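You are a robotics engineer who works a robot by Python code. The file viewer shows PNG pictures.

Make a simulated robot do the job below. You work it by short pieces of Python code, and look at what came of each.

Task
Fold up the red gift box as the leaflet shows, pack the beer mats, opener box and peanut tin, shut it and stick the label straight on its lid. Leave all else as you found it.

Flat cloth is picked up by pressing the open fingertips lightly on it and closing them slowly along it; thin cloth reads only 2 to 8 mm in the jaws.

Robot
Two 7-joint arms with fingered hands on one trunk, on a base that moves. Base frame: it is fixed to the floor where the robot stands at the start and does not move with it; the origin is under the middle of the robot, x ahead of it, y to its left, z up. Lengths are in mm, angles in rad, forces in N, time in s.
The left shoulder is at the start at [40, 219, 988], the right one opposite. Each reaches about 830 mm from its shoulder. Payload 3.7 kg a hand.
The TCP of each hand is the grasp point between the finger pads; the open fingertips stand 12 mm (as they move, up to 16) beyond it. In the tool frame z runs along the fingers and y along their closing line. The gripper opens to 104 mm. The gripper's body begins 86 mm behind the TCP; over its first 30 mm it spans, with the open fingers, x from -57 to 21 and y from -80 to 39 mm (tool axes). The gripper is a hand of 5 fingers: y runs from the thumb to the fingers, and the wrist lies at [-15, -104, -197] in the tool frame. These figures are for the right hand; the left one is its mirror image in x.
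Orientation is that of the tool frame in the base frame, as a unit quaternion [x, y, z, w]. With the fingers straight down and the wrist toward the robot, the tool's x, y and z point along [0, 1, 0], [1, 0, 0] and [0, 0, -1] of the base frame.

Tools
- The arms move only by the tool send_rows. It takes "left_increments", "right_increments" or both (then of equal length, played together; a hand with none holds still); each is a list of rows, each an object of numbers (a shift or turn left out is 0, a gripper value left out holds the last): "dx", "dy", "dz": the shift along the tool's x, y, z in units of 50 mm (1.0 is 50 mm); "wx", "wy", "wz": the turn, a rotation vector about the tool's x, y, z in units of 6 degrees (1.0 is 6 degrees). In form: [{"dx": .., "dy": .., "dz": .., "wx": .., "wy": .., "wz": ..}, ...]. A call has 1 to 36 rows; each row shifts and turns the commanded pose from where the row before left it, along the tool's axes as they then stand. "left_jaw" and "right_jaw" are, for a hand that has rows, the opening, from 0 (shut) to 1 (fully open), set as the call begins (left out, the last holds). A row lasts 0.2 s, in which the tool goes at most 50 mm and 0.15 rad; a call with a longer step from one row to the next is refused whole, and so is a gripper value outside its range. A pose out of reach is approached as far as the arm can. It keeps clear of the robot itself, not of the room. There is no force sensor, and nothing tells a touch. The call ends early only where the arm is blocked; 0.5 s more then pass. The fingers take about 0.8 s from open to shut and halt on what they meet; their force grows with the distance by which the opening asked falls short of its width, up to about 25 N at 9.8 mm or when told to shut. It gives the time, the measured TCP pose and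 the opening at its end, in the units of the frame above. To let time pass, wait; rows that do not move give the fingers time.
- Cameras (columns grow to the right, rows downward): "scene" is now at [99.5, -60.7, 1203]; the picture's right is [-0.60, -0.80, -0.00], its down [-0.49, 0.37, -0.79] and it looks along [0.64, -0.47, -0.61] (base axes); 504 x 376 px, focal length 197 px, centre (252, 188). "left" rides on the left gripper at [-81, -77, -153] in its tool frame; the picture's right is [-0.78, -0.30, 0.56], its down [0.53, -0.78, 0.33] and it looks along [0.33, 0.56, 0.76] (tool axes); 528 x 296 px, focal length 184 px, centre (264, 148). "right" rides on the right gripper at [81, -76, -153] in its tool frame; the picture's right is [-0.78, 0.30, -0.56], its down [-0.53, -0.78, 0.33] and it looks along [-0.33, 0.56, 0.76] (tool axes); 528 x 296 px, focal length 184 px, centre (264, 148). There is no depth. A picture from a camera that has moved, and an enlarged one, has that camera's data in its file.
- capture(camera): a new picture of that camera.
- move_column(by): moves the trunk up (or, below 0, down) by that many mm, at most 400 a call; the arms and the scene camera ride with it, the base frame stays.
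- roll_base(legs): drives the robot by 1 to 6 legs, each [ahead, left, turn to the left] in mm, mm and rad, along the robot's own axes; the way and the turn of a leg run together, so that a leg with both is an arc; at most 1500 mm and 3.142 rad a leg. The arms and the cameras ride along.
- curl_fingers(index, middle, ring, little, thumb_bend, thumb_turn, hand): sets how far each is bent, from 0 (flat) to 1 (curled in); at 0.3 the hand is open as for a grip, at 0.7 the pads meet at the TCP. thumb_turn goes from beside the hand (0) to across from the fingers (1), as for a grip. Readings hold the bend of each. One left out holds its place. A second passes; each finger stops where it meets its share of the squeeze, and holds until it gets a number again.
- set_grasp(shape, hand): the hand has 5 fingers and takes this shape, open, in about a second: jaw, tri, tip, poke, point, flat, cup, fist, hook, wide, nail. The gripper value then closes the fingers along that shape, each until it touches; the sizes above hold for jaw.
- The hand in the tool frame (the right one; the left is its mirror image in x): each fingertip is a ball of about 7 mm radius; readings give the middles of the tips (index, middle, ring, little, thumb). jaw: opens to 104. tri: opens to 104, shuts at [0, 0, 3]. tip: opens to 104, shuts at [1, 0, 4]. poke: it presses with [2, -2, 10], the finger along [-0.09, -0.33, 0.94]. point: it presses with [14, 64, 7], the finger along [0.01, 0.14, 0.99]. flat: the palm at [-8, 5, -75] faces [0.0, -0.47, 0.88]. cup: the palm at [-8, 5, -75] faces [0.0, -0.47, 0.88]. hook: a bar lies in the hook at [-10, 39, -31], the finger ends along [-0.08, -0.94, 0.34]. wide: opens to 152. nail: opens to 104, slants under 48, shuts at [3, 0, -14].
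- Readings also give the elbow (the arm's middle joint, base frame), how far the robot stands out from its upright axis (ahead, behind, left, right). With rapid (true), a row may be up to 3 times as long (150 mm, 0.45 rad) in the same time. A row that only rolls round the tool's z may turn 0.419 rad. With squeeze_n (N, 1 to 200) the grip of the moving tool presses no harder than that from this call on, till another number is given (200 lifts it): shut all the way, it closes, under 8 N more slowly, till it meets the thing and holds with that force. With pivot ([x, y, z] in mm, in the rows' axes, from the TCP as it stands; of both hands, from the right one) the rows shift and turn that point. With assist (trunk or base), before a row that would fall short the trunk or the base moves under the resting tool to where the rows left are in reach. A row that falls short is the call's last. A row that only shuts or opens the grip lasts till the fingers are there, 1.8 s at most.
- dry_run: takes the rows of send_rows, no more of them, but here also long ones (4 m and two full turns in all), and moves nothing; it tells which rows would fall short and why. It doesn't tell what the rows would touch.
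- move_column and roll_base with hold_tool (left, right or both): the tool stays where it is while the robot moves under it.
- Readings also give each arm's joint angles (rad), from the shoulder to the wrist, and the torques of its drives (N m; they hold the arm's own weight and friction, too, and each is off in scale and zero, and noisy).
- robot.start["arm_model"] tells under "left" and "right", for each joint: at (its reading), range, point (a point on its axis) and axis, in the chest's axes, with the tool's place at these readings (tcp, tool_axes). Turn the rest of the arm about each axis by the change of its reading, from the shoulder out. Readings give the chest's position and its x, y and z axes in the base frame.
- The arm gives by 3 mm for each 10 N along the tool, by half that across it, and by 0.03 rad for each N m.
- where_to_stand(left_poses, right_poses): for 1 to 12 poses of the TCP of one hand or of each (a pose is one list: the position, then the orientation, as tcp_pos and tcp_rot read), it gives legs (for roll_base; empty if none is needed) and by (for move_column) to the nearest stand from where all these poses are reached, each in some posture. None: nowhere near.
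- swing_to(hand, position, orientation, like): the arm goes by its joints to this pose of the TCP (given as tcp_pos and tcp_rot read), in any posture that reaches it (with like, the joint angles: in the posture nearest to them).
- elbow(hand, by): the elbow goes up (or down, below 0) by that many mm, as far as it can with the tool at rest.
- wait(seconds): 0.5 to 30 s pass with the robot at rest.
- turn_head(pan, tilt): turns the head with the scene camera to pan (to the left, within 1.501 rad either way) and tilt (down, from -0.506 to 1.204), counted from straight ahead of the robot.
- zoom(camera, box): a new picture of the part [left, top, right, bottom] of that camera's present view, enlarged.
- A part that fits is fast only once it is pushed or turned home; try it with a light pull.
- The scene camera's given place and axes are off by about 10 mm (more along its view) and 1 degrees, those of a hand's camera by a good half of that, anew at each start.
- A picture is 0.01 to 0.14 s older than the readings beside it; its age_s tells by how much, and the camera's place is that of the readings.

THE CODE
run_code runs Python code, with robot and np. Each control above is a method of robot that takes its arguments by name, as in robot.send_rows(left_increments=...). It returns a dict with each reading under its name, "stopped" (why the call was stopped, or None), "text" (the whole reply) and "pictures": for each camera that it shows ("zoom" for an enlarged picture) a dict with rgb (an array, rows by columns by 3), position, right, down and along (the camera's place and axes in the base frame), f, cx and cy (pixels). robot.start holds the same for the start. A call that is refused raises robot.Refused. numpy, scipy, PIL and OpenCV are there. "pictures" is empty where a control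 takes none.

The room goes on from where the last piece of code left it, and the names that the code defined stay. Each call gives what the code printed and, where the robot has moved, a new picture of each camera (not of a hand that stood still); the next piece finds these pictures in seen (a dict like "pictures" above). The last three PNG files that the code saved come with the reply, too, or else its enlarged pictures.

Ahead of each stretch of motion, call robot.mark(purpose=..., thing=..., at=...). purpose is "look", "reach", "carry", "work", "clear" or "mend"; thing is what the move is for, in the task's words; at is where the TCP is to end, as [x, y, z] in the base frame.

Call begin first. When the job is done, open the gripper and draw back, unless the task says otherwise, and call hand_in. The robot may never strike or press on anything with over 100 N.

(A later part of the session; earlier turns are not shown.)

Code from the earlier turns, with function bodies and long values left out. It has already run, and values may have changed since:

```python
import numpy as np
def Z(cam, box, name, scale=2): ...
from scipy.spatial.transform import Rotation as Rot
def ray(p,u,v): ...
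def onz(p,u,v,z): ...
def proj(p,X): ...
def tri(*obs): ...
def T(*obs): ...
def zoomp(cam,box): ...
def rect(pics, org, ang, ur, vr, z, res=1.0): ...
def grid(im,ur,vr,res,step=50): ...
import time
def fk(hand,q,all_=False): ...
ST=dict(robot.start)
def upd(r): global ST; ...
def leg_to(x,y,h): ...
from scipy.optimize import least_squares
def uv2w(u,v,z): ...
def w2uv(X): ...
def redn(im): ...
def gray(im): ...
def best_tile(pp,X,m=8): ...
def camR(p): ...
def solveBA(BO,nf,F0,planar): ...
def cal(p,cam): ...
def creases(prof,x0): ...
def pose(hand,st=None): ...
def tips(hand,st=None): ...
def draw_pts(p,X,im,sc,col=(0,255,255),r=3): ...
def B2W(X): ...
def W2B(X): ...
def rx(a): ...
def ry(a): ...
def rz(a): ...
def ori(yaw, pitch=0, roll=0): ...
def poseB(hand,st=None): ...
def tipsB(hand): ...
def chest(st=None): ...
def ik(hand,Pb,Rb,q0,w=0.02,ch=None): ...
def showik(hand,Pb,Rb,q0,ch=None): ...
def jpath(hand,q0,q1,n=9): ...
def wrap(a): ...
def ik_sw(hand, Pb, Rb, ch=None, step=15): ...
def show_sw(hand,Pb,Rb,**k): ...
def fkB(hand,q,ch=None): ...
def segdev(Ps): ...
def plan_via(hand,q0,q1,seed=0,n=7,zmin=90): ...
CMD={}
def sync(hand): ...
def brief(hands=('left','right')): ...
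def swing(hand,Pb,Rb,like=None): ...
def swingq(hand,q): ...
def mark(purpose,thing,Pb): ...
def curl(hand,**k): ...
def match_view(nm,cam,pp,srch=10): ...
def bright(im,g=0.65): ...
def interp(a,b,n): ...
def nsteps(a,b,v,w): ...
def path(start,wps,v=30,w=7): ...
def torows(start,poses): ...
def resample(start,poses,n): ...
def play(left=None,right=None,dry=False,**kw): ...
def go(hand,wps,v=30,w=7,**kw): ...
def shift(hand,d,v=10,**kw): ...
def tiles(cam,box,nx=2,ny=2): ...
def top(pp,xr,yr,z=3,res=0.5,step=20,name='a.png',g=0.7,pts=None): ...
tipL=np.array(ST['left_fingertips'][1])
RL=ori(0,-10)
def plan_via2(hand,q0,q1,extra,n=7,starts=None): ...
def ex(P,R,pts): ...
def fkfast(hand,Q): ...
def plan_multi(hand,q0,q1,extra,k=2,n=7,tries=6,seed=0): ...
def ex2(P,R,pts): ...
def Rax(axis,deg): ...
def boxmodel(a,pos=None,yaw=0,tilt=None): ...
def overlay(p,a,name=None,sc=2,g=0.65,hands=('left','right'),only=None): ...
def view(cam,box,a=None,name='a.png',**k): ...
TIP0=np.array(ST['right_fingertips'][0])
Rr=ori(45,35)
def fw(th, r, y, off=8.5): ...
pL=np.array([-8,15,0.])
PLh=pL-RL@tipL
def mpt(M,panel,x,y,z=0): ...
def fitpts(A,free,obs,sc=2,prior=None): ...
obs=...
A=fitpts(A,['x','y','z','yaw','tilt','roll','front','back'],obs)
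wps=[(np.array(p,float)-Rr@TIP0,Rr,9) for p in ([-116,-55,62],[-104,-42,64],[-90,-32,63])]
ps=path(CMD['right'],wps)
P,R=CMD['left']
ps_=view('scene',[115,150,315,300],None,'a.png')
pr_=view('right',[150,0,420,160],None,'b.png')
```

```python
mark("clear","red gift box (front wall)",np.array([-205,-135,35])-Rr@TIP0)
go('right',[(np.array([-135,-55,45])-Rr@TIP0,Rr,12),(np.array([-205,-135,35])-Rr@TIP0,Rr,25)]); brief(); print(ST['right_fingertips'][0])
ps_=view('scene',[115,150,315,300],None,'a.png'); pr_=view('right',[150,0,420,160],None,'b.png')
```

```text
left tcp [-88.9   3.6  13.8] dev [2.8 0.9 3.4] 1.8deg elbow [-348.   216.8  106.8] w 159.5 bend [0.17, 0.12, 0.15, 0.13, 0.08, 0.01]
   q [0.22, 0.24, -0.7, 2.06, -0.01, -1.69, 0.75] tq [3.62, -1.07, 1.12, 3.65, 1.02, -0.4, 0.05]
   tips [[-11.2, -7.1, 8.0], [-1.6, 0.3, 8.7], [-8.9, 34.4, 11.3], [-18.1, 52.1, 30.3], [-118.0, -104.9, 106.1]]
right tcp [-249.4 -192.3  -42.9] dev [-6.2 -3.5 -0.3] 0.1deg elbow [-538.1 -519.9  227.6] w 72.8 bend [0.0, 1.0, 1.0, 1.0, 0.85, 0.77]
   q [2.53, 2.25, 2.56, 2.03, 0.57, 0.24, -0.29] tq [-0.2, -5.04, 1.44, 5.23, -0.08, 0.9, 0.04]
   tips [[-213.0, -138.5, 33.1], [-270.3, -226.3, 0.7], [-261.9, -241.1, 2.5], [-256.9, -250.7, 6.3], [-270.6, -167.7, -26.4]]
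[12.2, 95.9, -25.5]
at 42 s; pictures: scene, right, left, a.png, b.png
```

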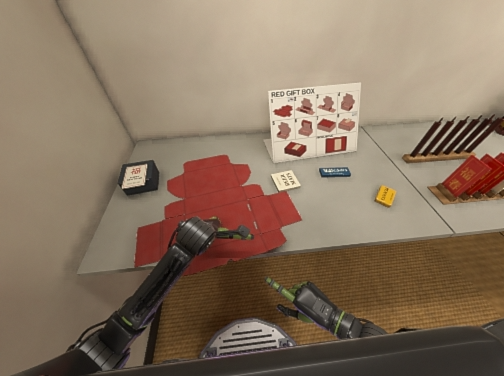

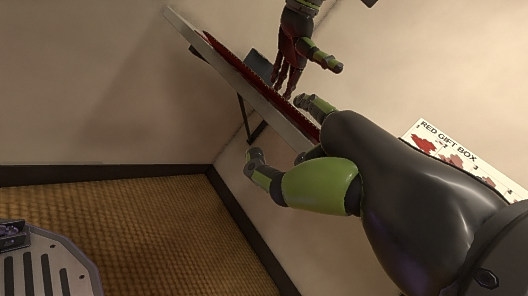

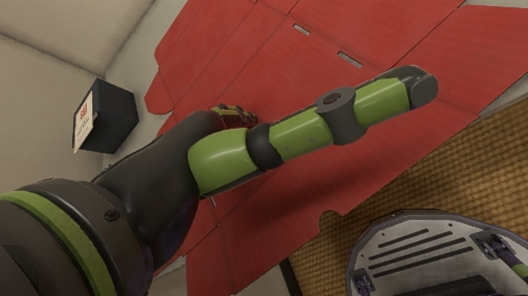

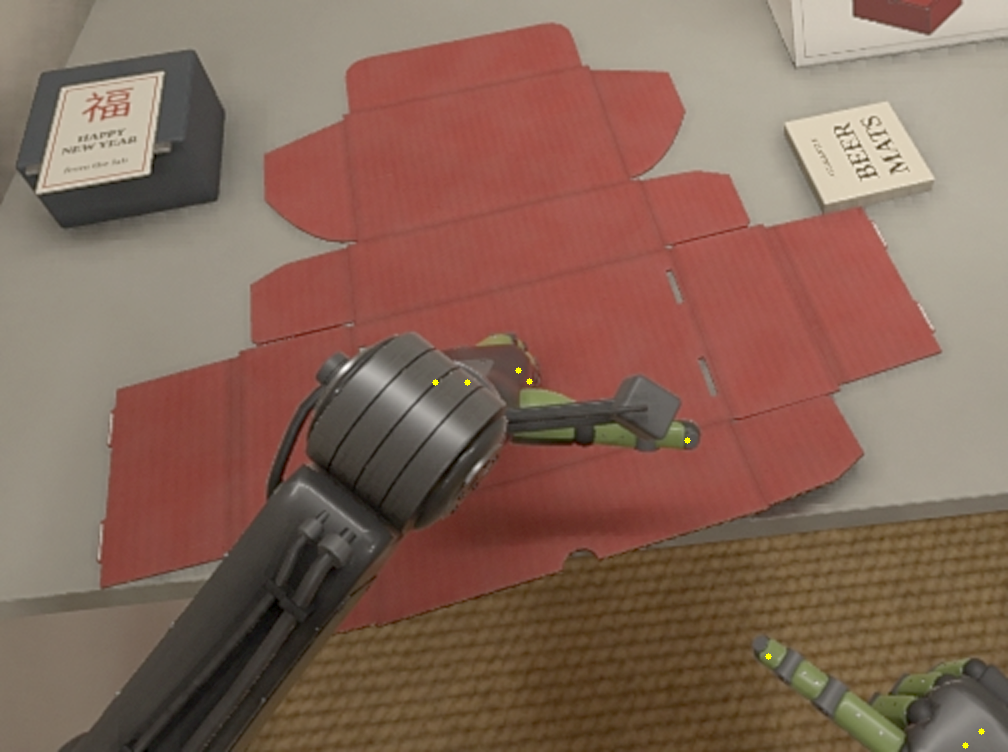

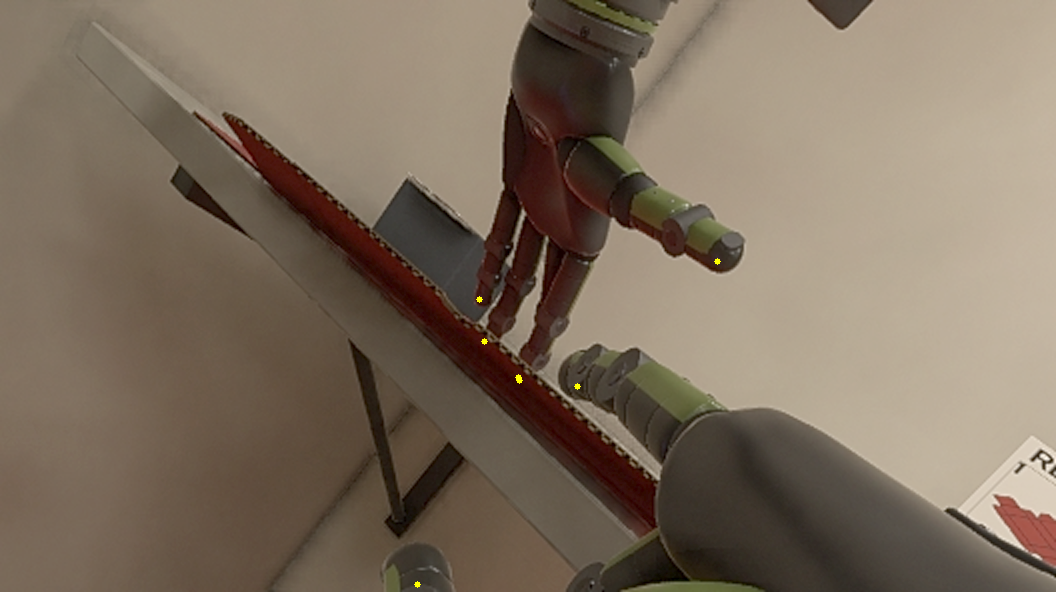

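```python
obs=[(ps_,'iL',-70.5,278,102,586),(ps_,'iL',70.5,278,118,390),(ps_,'iR',-70.5,-278,941,351),(ps_,'iR',70.5,-278,863,209),(ps_,'wL',272,176,265,154),(ps_,'wR',272,-176,668,74),(ps_,'beR',136,-188.5,731,176),(ps_,'beL',136,188.5,251,286),(ps_,'feR',-135,-188.5,863,453),(ps_,'front',-152,0,583,560),(ps_,'base',40,-113,674,286),(ps_,'base',-40,-113,707,376),
(pr_,'feL',-135,188.5,223,115),(pr_,'iL',-70.5,278,194,114)]
A.update(z=0,tilt=0,roll=0)
A=fitpts(A,['x','y','yaw','front','back'],obs)
overlay(ps_,A,'a.png'); view('right',[180,25,356,125],A,'b.png'); view('left',[130,0,528,224],A,'c.png');
```

```text
{'x': -0.1, 'y': -11.3, 'yaw': 10.7, 'front': 17.6, 'back': 0.5} res [2.0, 1.4, 2.1, 2.7, 1.3, 1.6, 2.5, 1.3, 0.2, 1.0, 2.1, 1.4, 5.7, 4.3]
at 42 s; pictures: a.png, b.png, c.png
```

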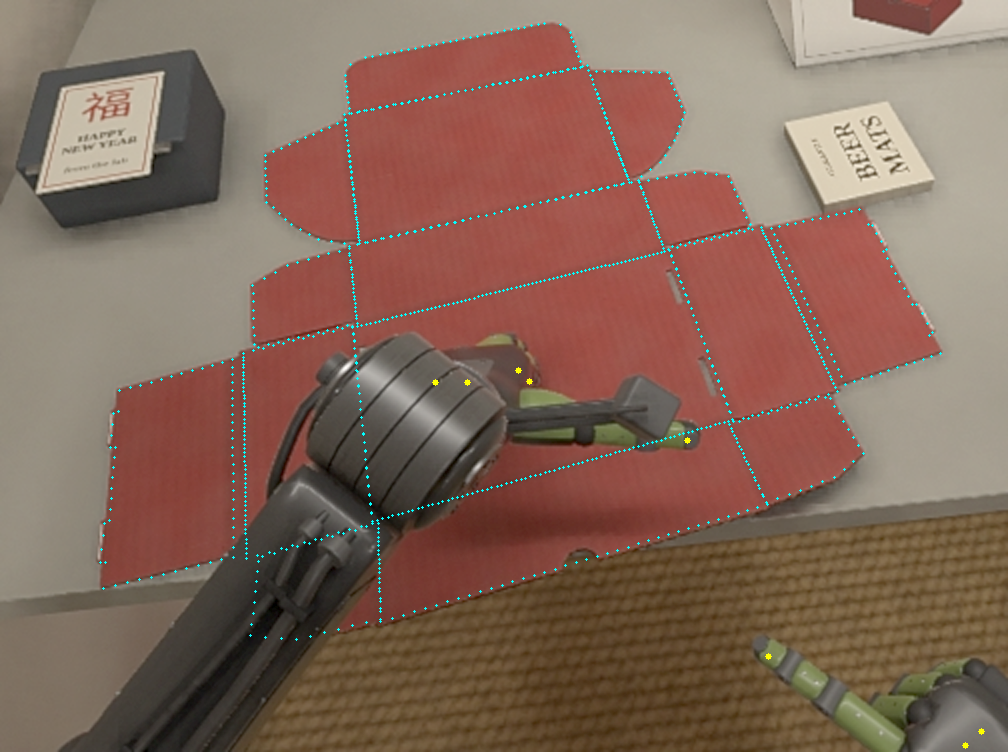

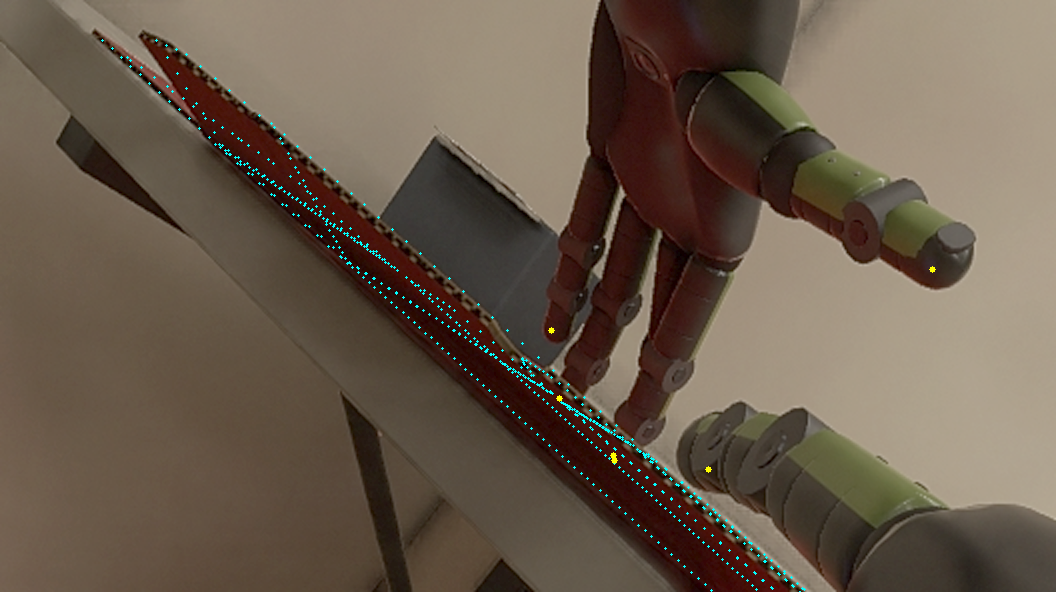

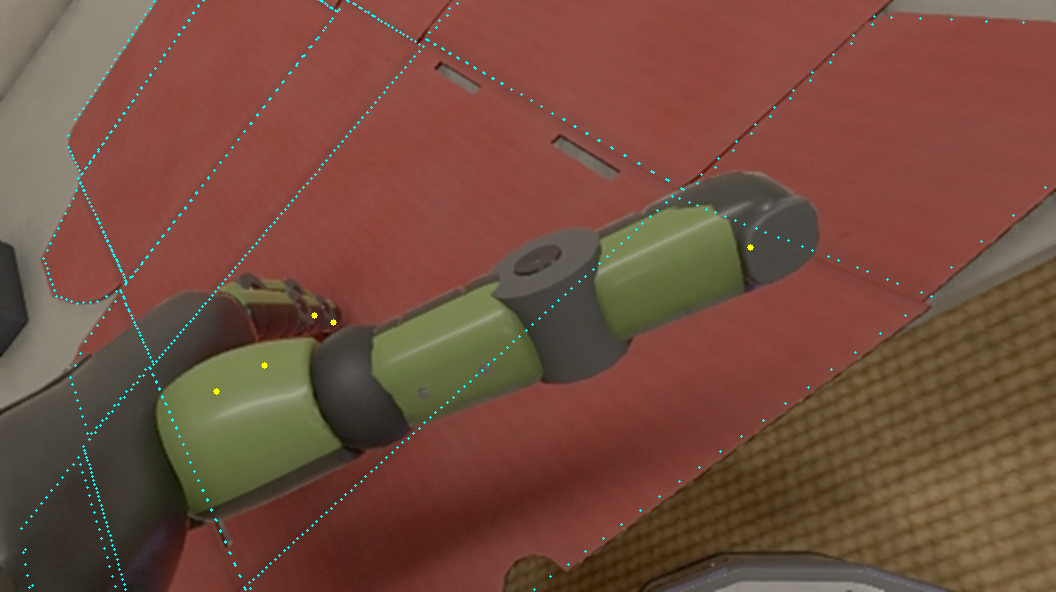

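```python
P,R=CMD['left']
mark("work","red gift box (draw the front wall clear of the table)",P+[-42,0,0])
go('left',[(P+[-42,0,-1],R,8)]); brief(['left'])
ps_=view('scene',[115,150,315,300],dict(A,x=A['x']-40),'a.png')
```

```text
left tcp [-130.4    1.5   13.8] dev [ 3.4 -1.2  4.4] 1.8deg elbow [-374.1  225.9  104.3] w 159.6 bend [0.17, 0.12, 0.15, 0.13, 0.08, 0.01]
   q [0.12, 0.27, -0.74, 2.17, -0.07, -1.72, 0.78] tq [1.95, -0.2, 1.42, 3.54, 0.77, -1.01, 0.07]
   tips [[-54.0, -8.4, 9.7], [-42.0, -8.1, 9.1], [-50.1, 31.7, 11.2], [-59.2, 49.6, 30.1], [-160.2, -106.6, 106.4]]
at 44 s; pictures: scene, left, a.png
```

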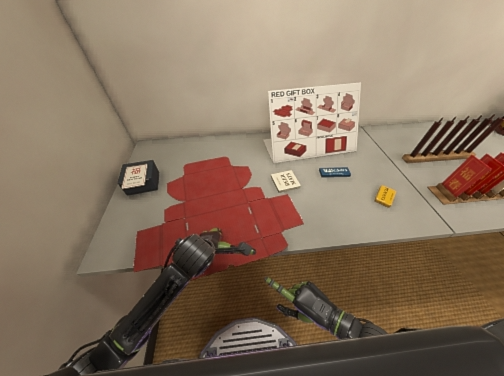

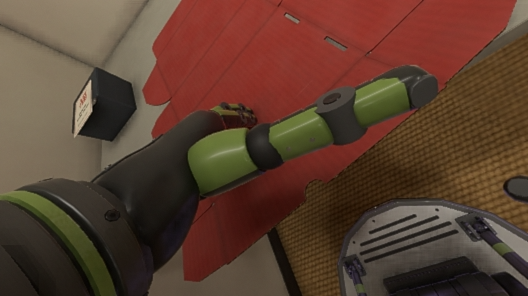

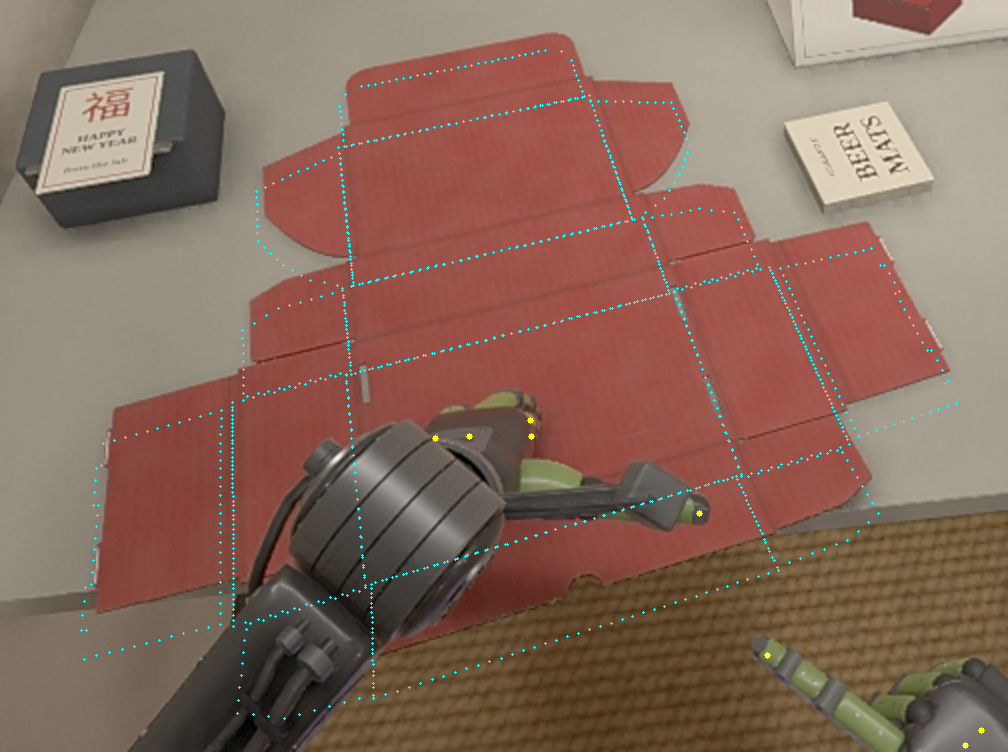

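```python
obs=[(ps_,'iL',-70.5,278,96,613),(ps_,'iL',70.5,278,114,409),(ps_,'iR',-70.5,-278,950,370),(ps_,'iR',70.5,-278,869,223),(ps_,'wL',272,176,263,168),(ps_,'wR',272,-176,672,84),(ps_,'beR',136,-188.5,735,188),(ps_,'beL',136,188.5,250,302),(ps_,'feR',-135,-188.5,871,478),(ps_,'front',-152,0,586,585),(ps_,'base',40,113,365,385)]
A['front']=16; A=fitpts(A,['x','y','yaw'],obs); A['back']=0
def KB(a=None):
    a=a or A; return rz(a.get('yaw',0)),np.array([a['x'],a['y'],0.])
def K2B(p,R=None,a=None):
    Rk,t=KB(a); return Rk@np.array(p,float)+t if R is None else (Rk@np.array(p,float)+t,Rk@R)
def B2K(p,a=None):
    Rk,t=KB(a); return (np.array(p,float)-t)@Rk
def Rt(axis,deg): return Rot.from_euler(axis,deg,degrees=True).as_matrix()
for skew in (0,-18):
    Rg=ori(0,48)@Rt('y',skew); G=K2B([-76-27,45,20],Rg); print(skew,G[0],'wrist',G[0]+G[1]@np.array([15,-104,-197]))
    P,R=CMD['left']; pre=(G[0]+KB()[0]@np.array([-45,0,20]),G[1])
    ps=path(CMD['left'],[(P+[-10,5,50],R),(pre[0]+[-5,0,30],K2B([0,0,0],ori(0,35)@Rt('y',skew))[1]),pre,G]); play(left=ps,dry=True)
```

```text
{'x': -14.9, 'y': -12.9, 'yaw': 10.6} res [2.0, 1.6, 1.9, 2.4, 1.0, 1.3, 2.3, 1.1, 0.9, 2.1, 1.5]
0 [-124.4   12.4   20. ] wrist [-339.5  -12.6   74.5]
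every row is in reach
left fingertips at the last pose, as now bent (base frame): [[531.0, -162.0, 860.0], [538.0, -162.0, 871.0], [538.0, -123.0, 865.0], [519.0, -102.0, 868.0], [377.0, -238.0, 827.0]]
-18 [-124.4   12.4   20. ] wrist [-340.1   48.5   65. ]
every row is in reach
left fingertips at the last pose, as now bent (base frame): [[529.0, -160.0, 862.0], [536.0, -159.0, 872.0], [545.0, -123.0, 859.0], [532.0, -98.0, 858.0], [361.0, -203.0, 846.0]]
at 44 s; pictures: scene
```

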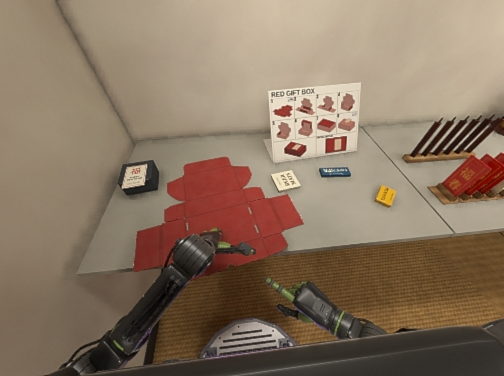

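```python
Rh=ry(-30)@ori(-90,-70); Ph=np.array([-60,-340,190.])
qh=showik('right',Ph,Rh,[0.3,0.3,0,1.7,0.7,-1.4,1.4])
q0=np.array(ST['right_joint angles'])
def ex3(P,R,pts):
    c=0; S=pts[:,1]; E=pts[:,3]; W=pts[:,5]
    for X in (P,P+R@TIP0,P+R@np.array([81,-76,-153]),W,E):
        c+=5*np.maximum(0,np.minimum(X[:,0]+200,130-X[:,2])).sum()
    for X in (P,P+R@TIP0,P+R@np.array([81,-76,-153]),W):
        c+=5*np.maximum(0,260-np.hypot(X[:,0]+470,X[:,1]+66)).sum()+5*np.maximum(0,240-np.linalg.norm(X-S,axis=1)).sum()+5*np.maximum(0,200-np.linalg.norm(X-(S+E)/2,axis=1)).sum()
        c+=2*np.maximum(0,-760-X[:,0]).sum()
    ax=R@np.array([0,.6,.8]); fa=(W-E)/293
    c+=2000*np.maximum(0,-0.05-(ax*fa).sum(1)).sum()
    return c+5*np.maximum(0,E[:,1]+290).sum()
t=time.time(); vias,c=plan_multi('right',q0,qh,ex3,k=3,n=7,tries=4); print(time.time()-t)
```

```text
right [0.15, 0.48, 0.44, 2.03, 1.2, -1.85, 1.59] err 0.0 0.0 elbow [-374.9 -438.   137.7] wrist [-155.8 -489.7  325.9]
cost 3345 len 1321 rot 332 
 tcp [[-251.0, -190.0, -41.0], [-265.0, -343.0, -12.0], [-244.0, -476.0, 87.0], [-206.0, -544.0, 241.0], [-209.0, -600.0, 228.0], [-207.0, -689.0, 230.0], [-173.0, -718.0, 229.0], [-150.0, -704.0, 210.0], [-162.0, -740.0, 227.0], [-138.0, -741.0, 228.0], [-100.0, -709.0, 187.0], [-45.0, -663.0, 222.0], [17.0, -528.0, 249.0], [-12.0, -388.0, 218.0]] 
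 elbow [[-541.0, -521.0, 229.0], [-415.0, -600.0, 410.0], [-310.0, -507.0, 597.0], [-278.0, -293.0, 686.0], [-216.0, -293.0, 641.0], [-134.0, -292.0, 516.0], [-118.0, -291.0, 367.0], [-137.0, -290.0, 294.0], [-185.0, -292.0, 211.0], [-255.0, -292.0, 146.0], [-341.0, -290.0, 104.0], [-346.0, -316.0, 105.0], [-356.0, -368.0, 112.0], [-368.0, -416.0, 127.0]] 
 wrist [[-381.0, -341.0, 61.0], [-322.0, -467.0, 165.0], [-256.0, -494.0, 309.0], [-220.0, -428.0, 432.0], [-215.0, -447.0, 392.0], [-230.0, -484.0, 315.0], [-266.0, -516.0, 251.0], [-290.0, -530.0, 224.0], [-297.0, -562.0, 233.0], [-284.0, -572.0, 227.0], [-266.0, -559.0, 194.0], [-244.0, -562.0, 229.0], [-203.0, -548.0, 286.0], [-169.0, -512.0, 319.0]] 
 [[2.68, -0.01, 2.47, 2.4, 0.1, 0.12, 0.42], [1.23, -0.04, 2.03, 2.09, 0.42, -1.17, 0.32], [0.27, -0.04, 1.22, 1.9, 0.47, -0.68, 1.16]]
99.458500623703
at 44 s; pictures: none, as the robot has not moved
```

```python
mark("mend","red gift box (right arm out of its joint limits, toward the lid)",Ph)
for q in list(vias):
    swingq('right',q); brief(['right'])
```

```text
right tcp [-206.2 -544.1  241.3] dev [ 0.1  0.4 -0. ] 0.2deg elbow [-274.9 -289.4  686.3] w 72.8 bend [0.0, 1.0, 1.0, 1.0, 0.85, 0.77]
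   q [2.68, -0.02, 2.46, 2.41, 0.23, 0.12, 0.3] tq [7.12, -3.19, -1.23, -2.51, 0.11, -0.26, 0.03]
   tips [[-255.3, -486.7, 175.8], [-213.5, -497.3, 276.7], [-199.1, -488.3, 279.3], [-191.2, -480.2, 281.2], [-242.5, -543.2, 241.8]]
right tcp [-148.5 -705.7  207.5] dev [ 1.1 -0.9 -1.8] 0.4deg elbow [-133.7 -291.3  295.1] w 72.8 bend [0.0, 1.0, 1.0, 1.0, 0.85, 0.77]
   q [1.24, -0.04, 2.03, 2.1, 0.41, -1.16, 0.32] tq [9.51, 1.89, -5.46, 2.83, 1.0, -0.26, -0.07]
   tips [[-206.3, -778.3, 170.2], [-195.9, -672.2, 196.1], [-193.9, -661.9, 182.5], [-195.3, -655.4, 173.2], [-172.5, -722.5, 229.0]]
right tcp [ -98.4 -707.   186.7] dev [0.4 1.7 1.3] 0.5deg elbow [-147.9 -302.1  271.9] w 72.8 bend [0.0, 1.0, 1.0, 1.0, 0.85, 0.77]
   q [1.15, -0.01, 2.0, 1.91, 0.48, -1.18, 0.11] tq [10.59, 2.47, -5.7, 2.85, 0.97, -0.22, -0.04]
   tips [[-145.4, -792.8, 166.2], [-151.9, -683.8, 176.9], [-153.2, -675.4, 162.1], [-156.6, -670.7, 152.2], [-116.7, -724.2, 212.9]]
at 54 s; pictures: scene, right
```

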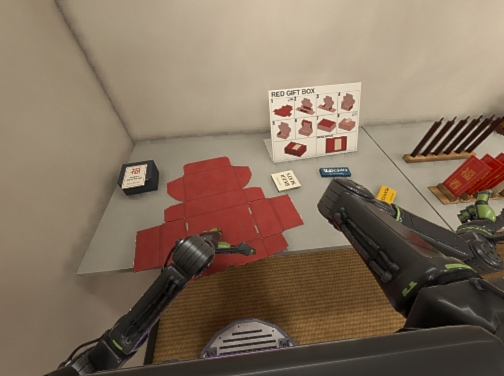

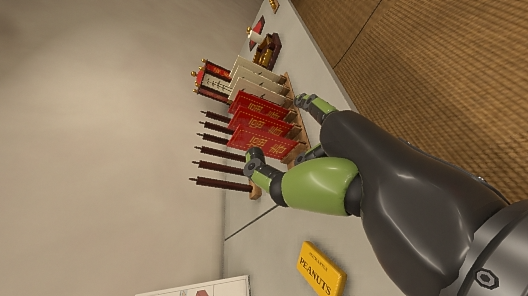

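```python
Rh=ry(-45)@ori(-90,-65); Ph=np.array([0,-330,150.])
qh=showik('right',Ph,Rh,[0.2,0.3,0,1.7,0.7,-1.4,1.4]); jpath('right',ST['right_joint angles'],qh)
sync('right'); ps=path(CMD['right'],[(np.array([-20,-520,200.]),Rot.from_matrix(CMD['right'][1]@Rot.from_rotvec(Rot.from_matrix(CMD['right'][1].T@Rh).as_rotvec()*0.5).as_matrix()).as_matrix()),(Ph,Rh)],40,8); print(len(ps)); play(right=ps,dry=True)
```

```text
right [0.09, 0.39, 0.35, 1.95, 1.02, -1.47, 1.34] err 0.0 0.0 elbow [-386.2 -410.1  121.2] wrist [-136.5 -464.7  265.3]
0.00 tcp [ -97.9 -706.   187.7] elbow [-144.9 -299.8  271.5] wrist [-264.5 -556.9  196. ]
0.12 tcp [-101.3 -725.4  252.4] elbow [-164.6 -316.8  239. ] wrist [-276.9 -587.9  234.6]
0.25 tcp [ -85.2 -717.5  308.5] elbow [-188.4 -332.9  209.8] wrist [-275.9 -605.4  274.6]
0.38 tcp [ -54.1 -685.1  345.8] elbow [-215.7 -348.1  184.4] wrist [-261.5 -609.3  309.8]
0.50 tcp [ -16.  -632.3  357.1] elbow [-246.  -362.2  163. ] wrist [-236.3 -600.2  334.3]
0.62 tcp [  18.5 -564.5  339.4] elbow [-278.7 -375.3  145.8] wrist [-204.8 -579.1  343.6]
0.75 tcp [  38.5 -487.6  294.2] elbow [-313.3 -387.6  132.9] wrist [-173.1 -547.9  334.8]
0.88 tcp [  34.6 -407.5  227.7] elbow [-349.3 -399.2  124.7] wrist [-148.1 -508.8  307.9]
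1.00 tcp [   0. -330.  150.] elbow [-386.2 -410.1  121.2] wrist [-136.5 -464.7  265.3]
12
every row is in reach
right fingertips at the last pose, as now bent (base frame): [[529.0, -592.0, 882.0], [448.0, -549.0, 942.0], [434.0, -547.0, 933.0], [423.0, -548.0, 928.0], [511.0, -535.0, 945.0]]
at 54 s; pictures: scene
```

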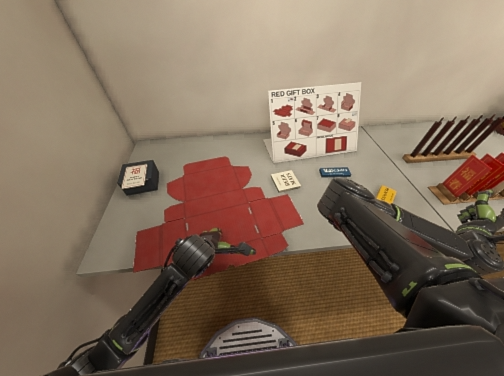

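```python
mark("reach","red gift box (lid side)",Ph)
swing('right',Ph,Rh,qh); brief(['right'])
Rg=ori(0,48); G=K2B([-76-27,25,20],Rg)
P,R=CMD['left']; pre=(G[0]+KB()[0]@np.array([-32,0,14]),G[1])
mark("reach","red gift box (front wall)",G[0])
mid=(np.array([-150,-8,78.]),K2B([0,0,0],ori(0,12))[1])
go('left',[(P+[-3,0,25],R,14),mid])
upd(robot.set_grasp(shape='jaw',hand='left')); brief(['left'])
```

```text
right tcp [  -0.8 -330.9  149.6] dev [-0.8 -0.9 -0.4] 0.3deg elbow [-415.  -503.5  180.7] w 72.8 bend [0.0, 1.0, 1.0, 1.0, 0.85, 0.77]
   q [-0.0, 0.77, 0.1, 1.96, 1.21, -1.09, 1.53] tq [6.99, 9.07, 4.75, 3.99, 0.36, 0.72, -0.11]
   tips [[62.0, -394.2, 104.4], [-28.7, -380.7, 164.7], [-43.3, -383.4, 156.1], [-52.4, -387.8, 150.6], [25.9, -346.5, 168.7]]
left tcp [-150.4   -9.4   79.1] dev [-0.4 -1.4  1.1] 0.3deg elbow [-404.   205.6   95.7] w 95.0 bend [0.31, 0.3, 0.3, 0.28, 0.24, 0.94]
   q [0.05, 0.21, -1.01, 2.36, -0.66, -1.81, 0.94] tq [4.22, -2.51, 2.04, 5.63, -1.0, 0.62, 0.22]
   tips [[-92.2, -5.0, 90.0], [-94.7, 11.8, 88.7], [-97.1, 27.7, 91.5], [-105.7, 43.4, 110.5], [-207.7, -25.9, 65.0]]
at 60 s; pictures: scene, right, left
```

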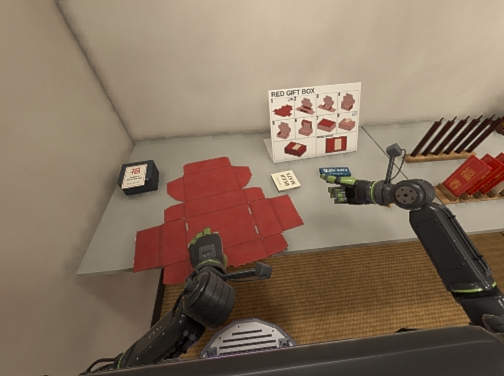

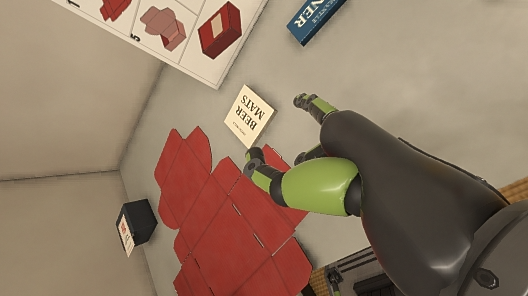

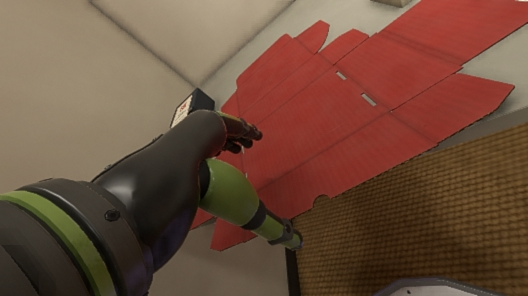

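```python
go('left',[(pre[0],pre[1],20),(G[0],G[1],10)]); brief(['left'])
view('left',[150,70,380,280],A,'a.png'); view('right',[130,140,400,296],A,'b.png');
```

```text
left tcp [-121.4   -7.2   19. ] dev [-0.6  0.1 -1. ] 0.2deg elbow [-418.2  247.9  104.1] w 94.9 bend [0.31, 0.3, 0.3, 0.31, 0.34, 0.97]
   q [0.01, 0.36, -1.27, 1.88, -1.37, -1.48, 1.6] tq [3.27, -0.62, 2.4, 6.64, -1.45, 0.1, 0.21]
   tips [[-78.8, -5.1, 61.6], [-82.4, 11.1, 61.4], [-86.7, 26.7, 63.9], [-105.8, 39.7, 72.8], [-159.8, -14.5, -25.2]]
at 64 s; pictures: scene, left, a.png, b.png
```

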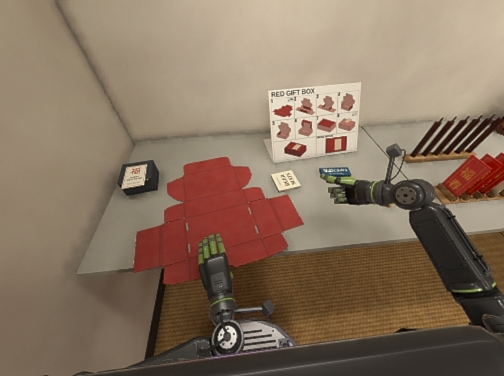

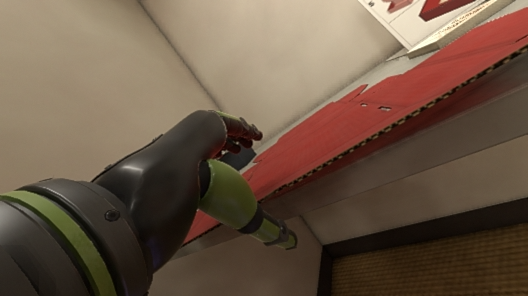

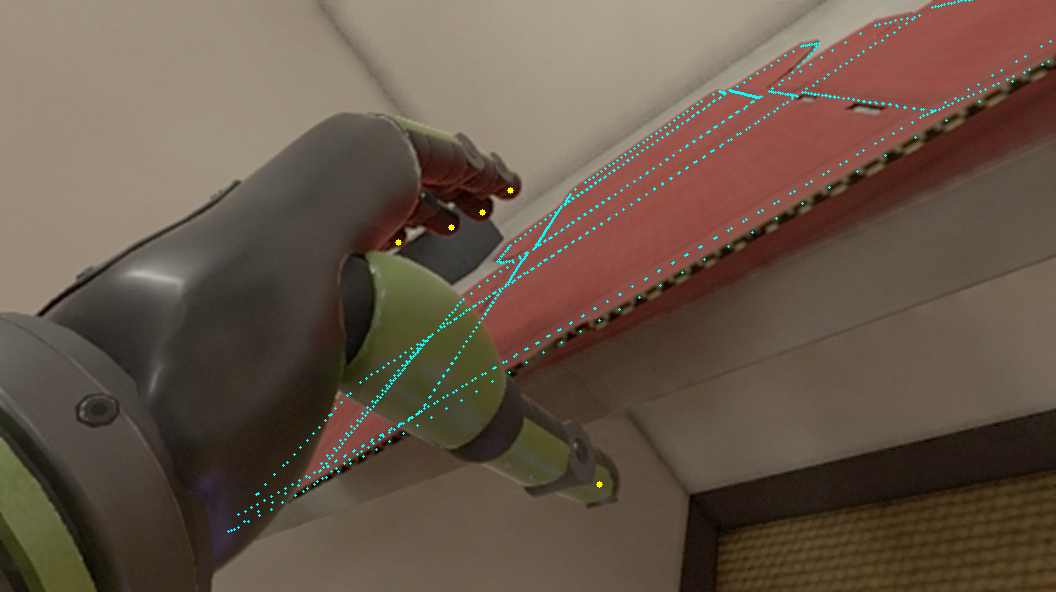

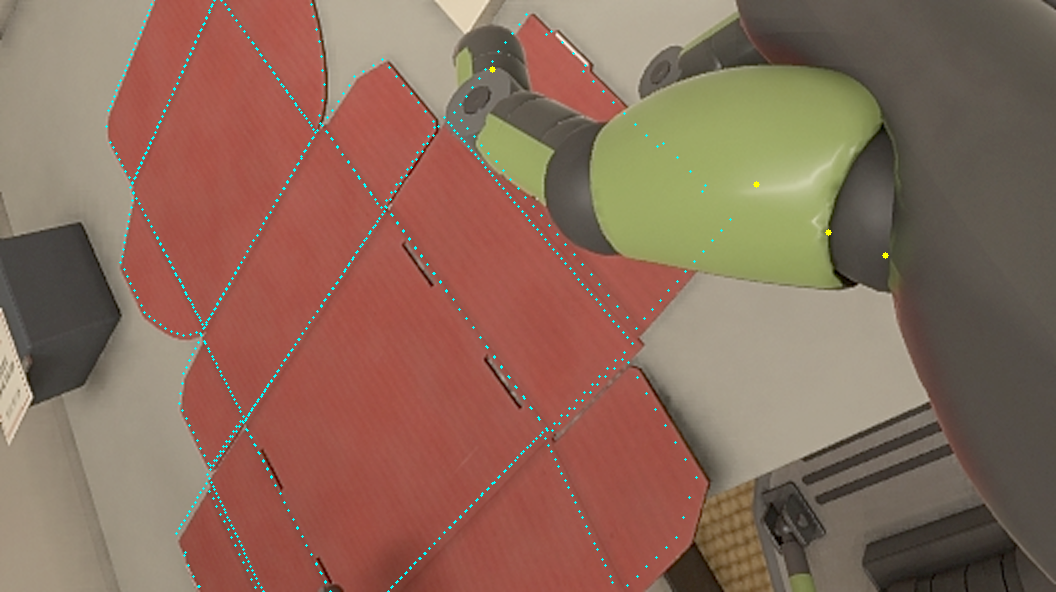

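```python
mark("work","red gift box (pinch the front wall)",G[0])
play(left=[CMD['left']],left_jaw=0.0); brief(['left']); print(ST['left_fingertips'])
pl_=view('left',[150,0,528,280],A,'a.png'); pr_=view('right',[130,140,400,296],A,'b.png'); ps_=view('scene',[115,150,315,300],A,'c.png')
```

```text
left tcp [-120.4   -7.5   20.5] dev [ 0.3 -0.3  0.5] 0.5deg elbow [-418.2  247.9  104.1] w 0.8 bend [0.72, 0.72, 0.72, 0.72, 0.62, 1.0]
   q [0.01, 0.36, -1.28, 1.88, -1.38, -1.48, 1.6] tq [3.27, -0.83, 2.04, 4.99, -0.66, -0.02, 0.16]
   tips [[-119.5, -13.0, 18.1], [-121.3, 2.7, 16.6], [-125.6, 19.2, 20.7], [-136.9, 32.0, 30.2], [-130.1, -10.4, 7.6]]
[[-5.6, -1.8, 1.5], [10.2, -2.2, 3.4], [27.2, 0.1, -0.1], [41.9, 1.4, -12.9], [-1.0, -16.3, 1.0]]
at 69 s; pictures: scene, left, a.png, b.png, c.png
```

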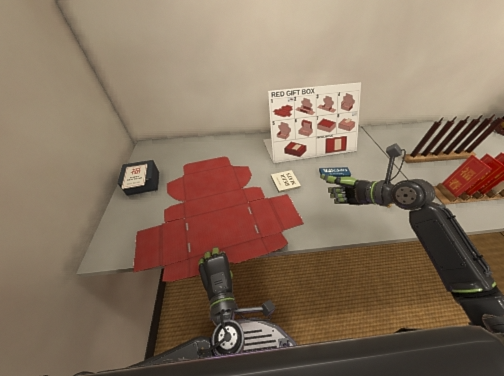

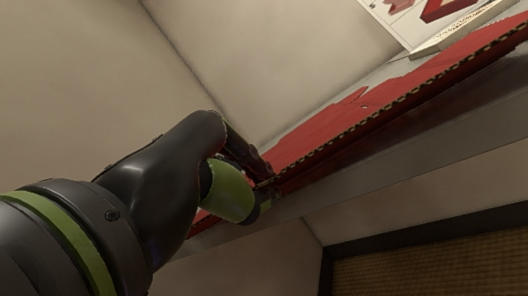

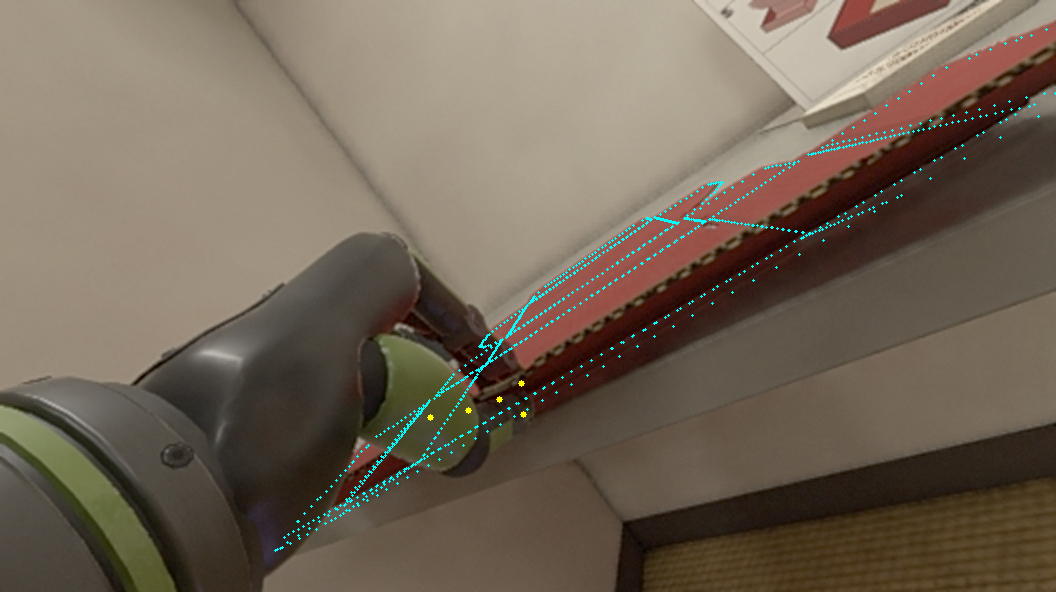

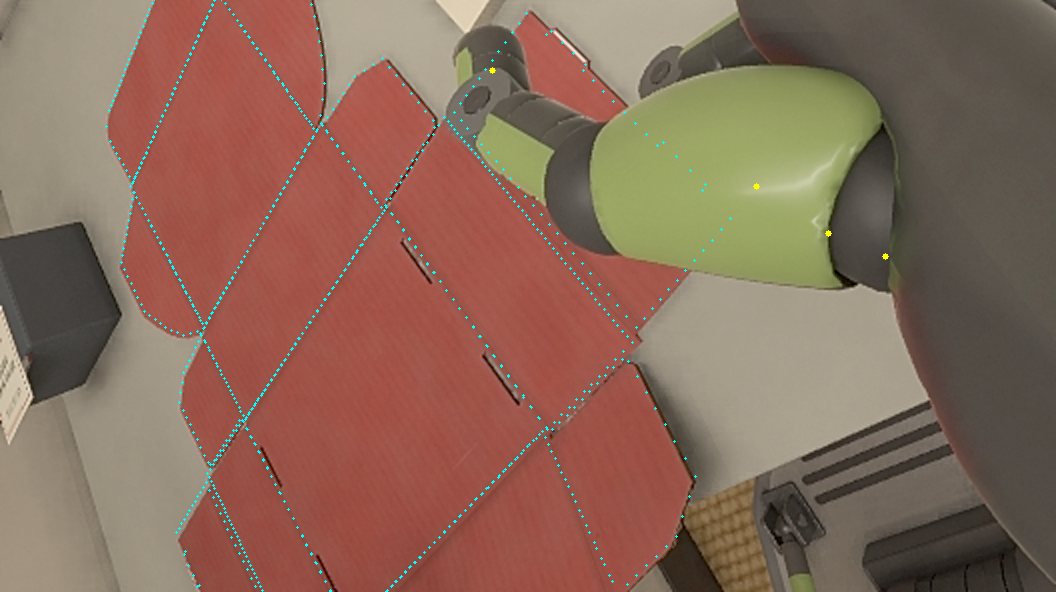

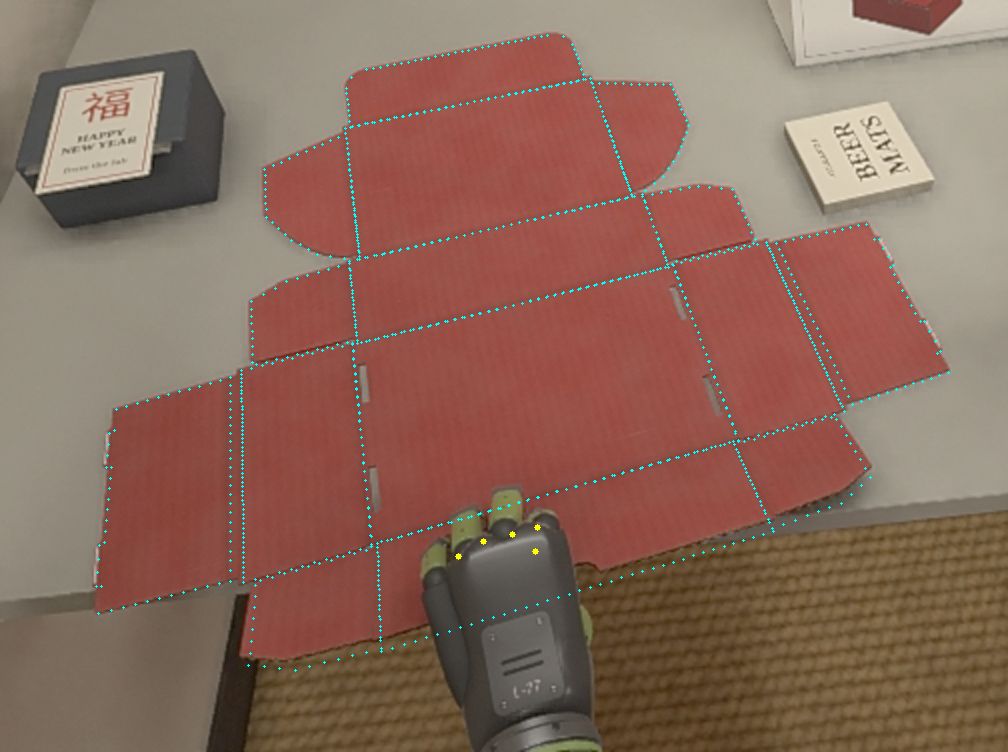

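```python
def arc(start,p,axis,deg,n,extra=None):
    P,R=start; out=[]
    for s in np.arange(1,n+1)/n:
        Q=Rax(axis,deg*s); out.append((np.array(p)+Q@(P-np.array(p))+(0 if extra is None else np.array(extra)*s),Q@R))
    return out
cp_=K2B([-76,0,2]); ax=KB()[0]@np.array([0,1,0])
ps=arc(CMD['left'],cp_,ax,96,16); play(left=ps,dry=True)
mark("work","red gift box (fold up the front wall)",ps[-1][0])
play(left=ps[:11]); brief(['left']); print(ST['left_fingertips'])
A['front']=94
pl_=view('left',[150,0,528,280],A,'a.png'); pr_=view('right',[130,140,400,296],A,'b.png'); ps_=view('scene',[115,150,315,300],A,'c.png')
```

```text
every row is in reach
left fingertips at the last pose, as now bent (base frame): [[528.0, -178.0, 807.0], [529.0, -162.0, 806.0], [535.0, -146.0, 807.0], [549.0, -133.0, 814.0], [520.0, -172.0, 818.0]]
left tcp [-89.3  -0.7  34.1] dev [-0.5  0.6  0.1] 0.3deg elbow [-309.5  197.2  117.4] w 0.0 bend [0.72, 0.72, 0.72, 0.72, 0.62, 1.0]
   q [0.35, 0.18, -0.68, 1.99, 0.1, -1.92, 0.9] tq [7.52, -0.95, 2.58, 5.38, -0.38, 0.01, 0.22]
   tips [[-91.5, -7.0, 33.5], [-95.8, 9.1, 32.5], [-94.2, 26.0, 34.2], [-91.8, 41.4, 46.0], [-104.4, -3.5, 37.8]]
[[-5.8, -2.9, 1.6], [10.9, -3.9, 2.9], [27.2, 0.1, -0.1], [41.9, 1.4, -12.9], [0.0, -15.7, 1.1]]
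at 72 s; pictures: scene, left, a.png, b.png, c.png
```

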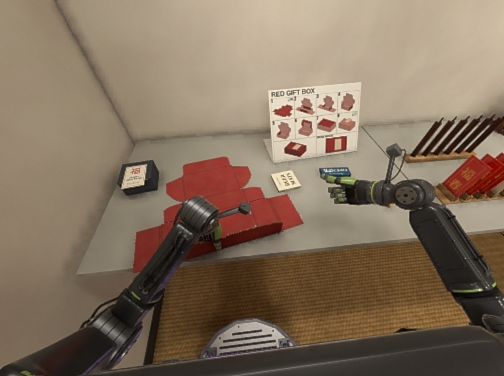

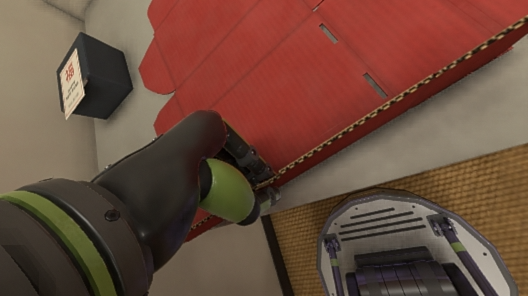

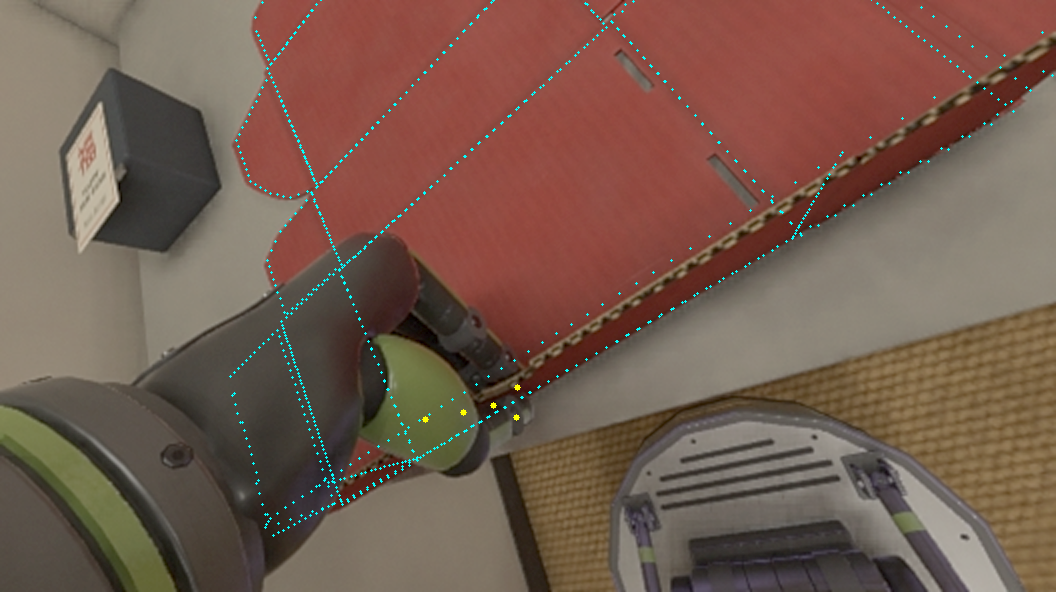

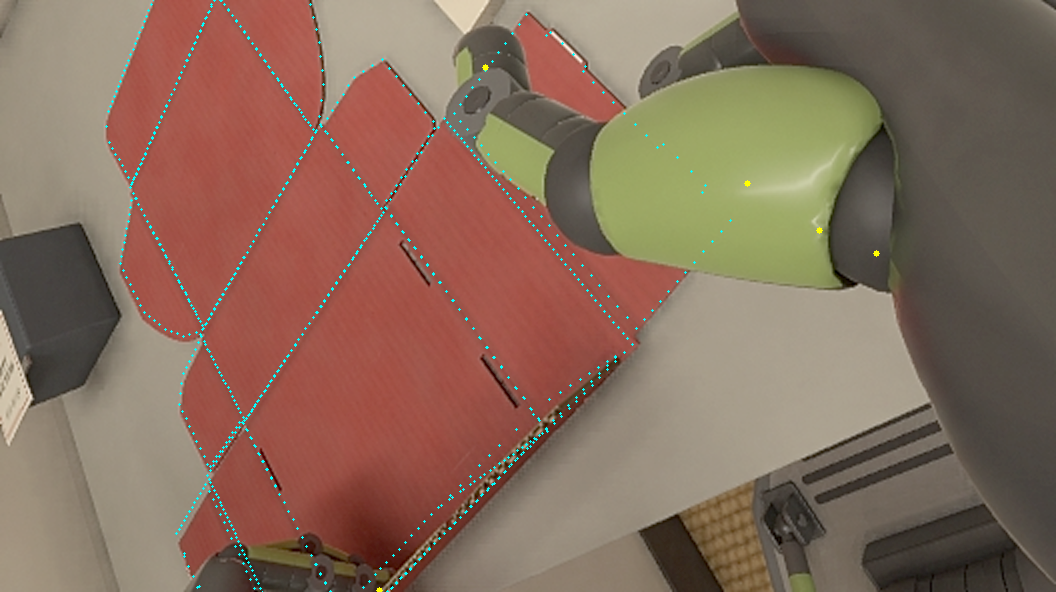

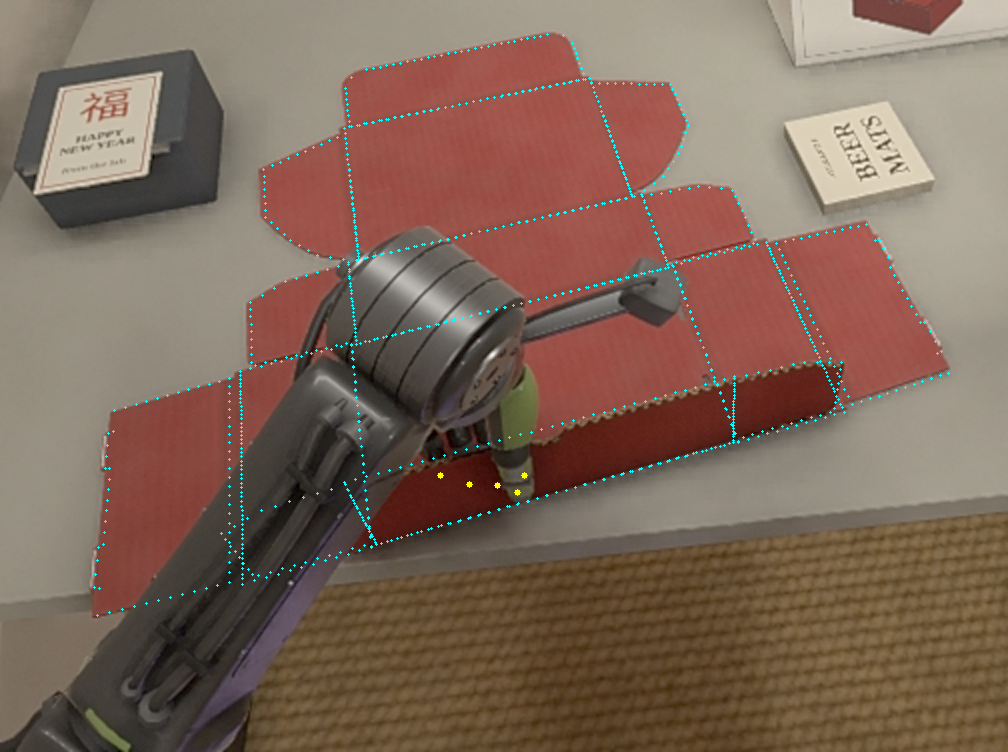

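```python
play(left=ps[11:]); brief(['left']); print(ST['left_fingertips'])
A['front']=121
pl_=view('left',[150,0,528,280],A,'a.png'); pr_=view('right',[130,140,400,296],A,'b.png'); ps_=view('scene',[115,150,315,300],A,'c.png')
```

```text
left tcp [-74.2   0.8  26.3] dev [-0.3 -0.7 -0.7] 0.3deg elbow [-227.6  208.7  169.3] w 0.0 bend [0.72, 0.73, 0.72, 0.72, 0.62, 1.0]
   q [0.66, 0.22, -0.72, 1.49, 0.74, -1.98, 0.95] tq [10.77, -0.35, 3.92, 4.98, 0.0, -0.27, 0.28]
   tips [[-77.6, -4.6, 27.2], [-80.8, 10.6, 27.3], [-78.9, 27.5, 26.3], [-71.3, 43.9, 34.0], [-85.3, -1.3, 37.2]]
[[-4.7, -3.6, 2.6], [10.9, -3.9, 2.9], [27.2, 0.1, -0.1], [41.9, 1.4, -12.9], [0.0, -15.7, 1.1]]
at 74 s; pictures: scene, left, a.png, b.png, c.png
```

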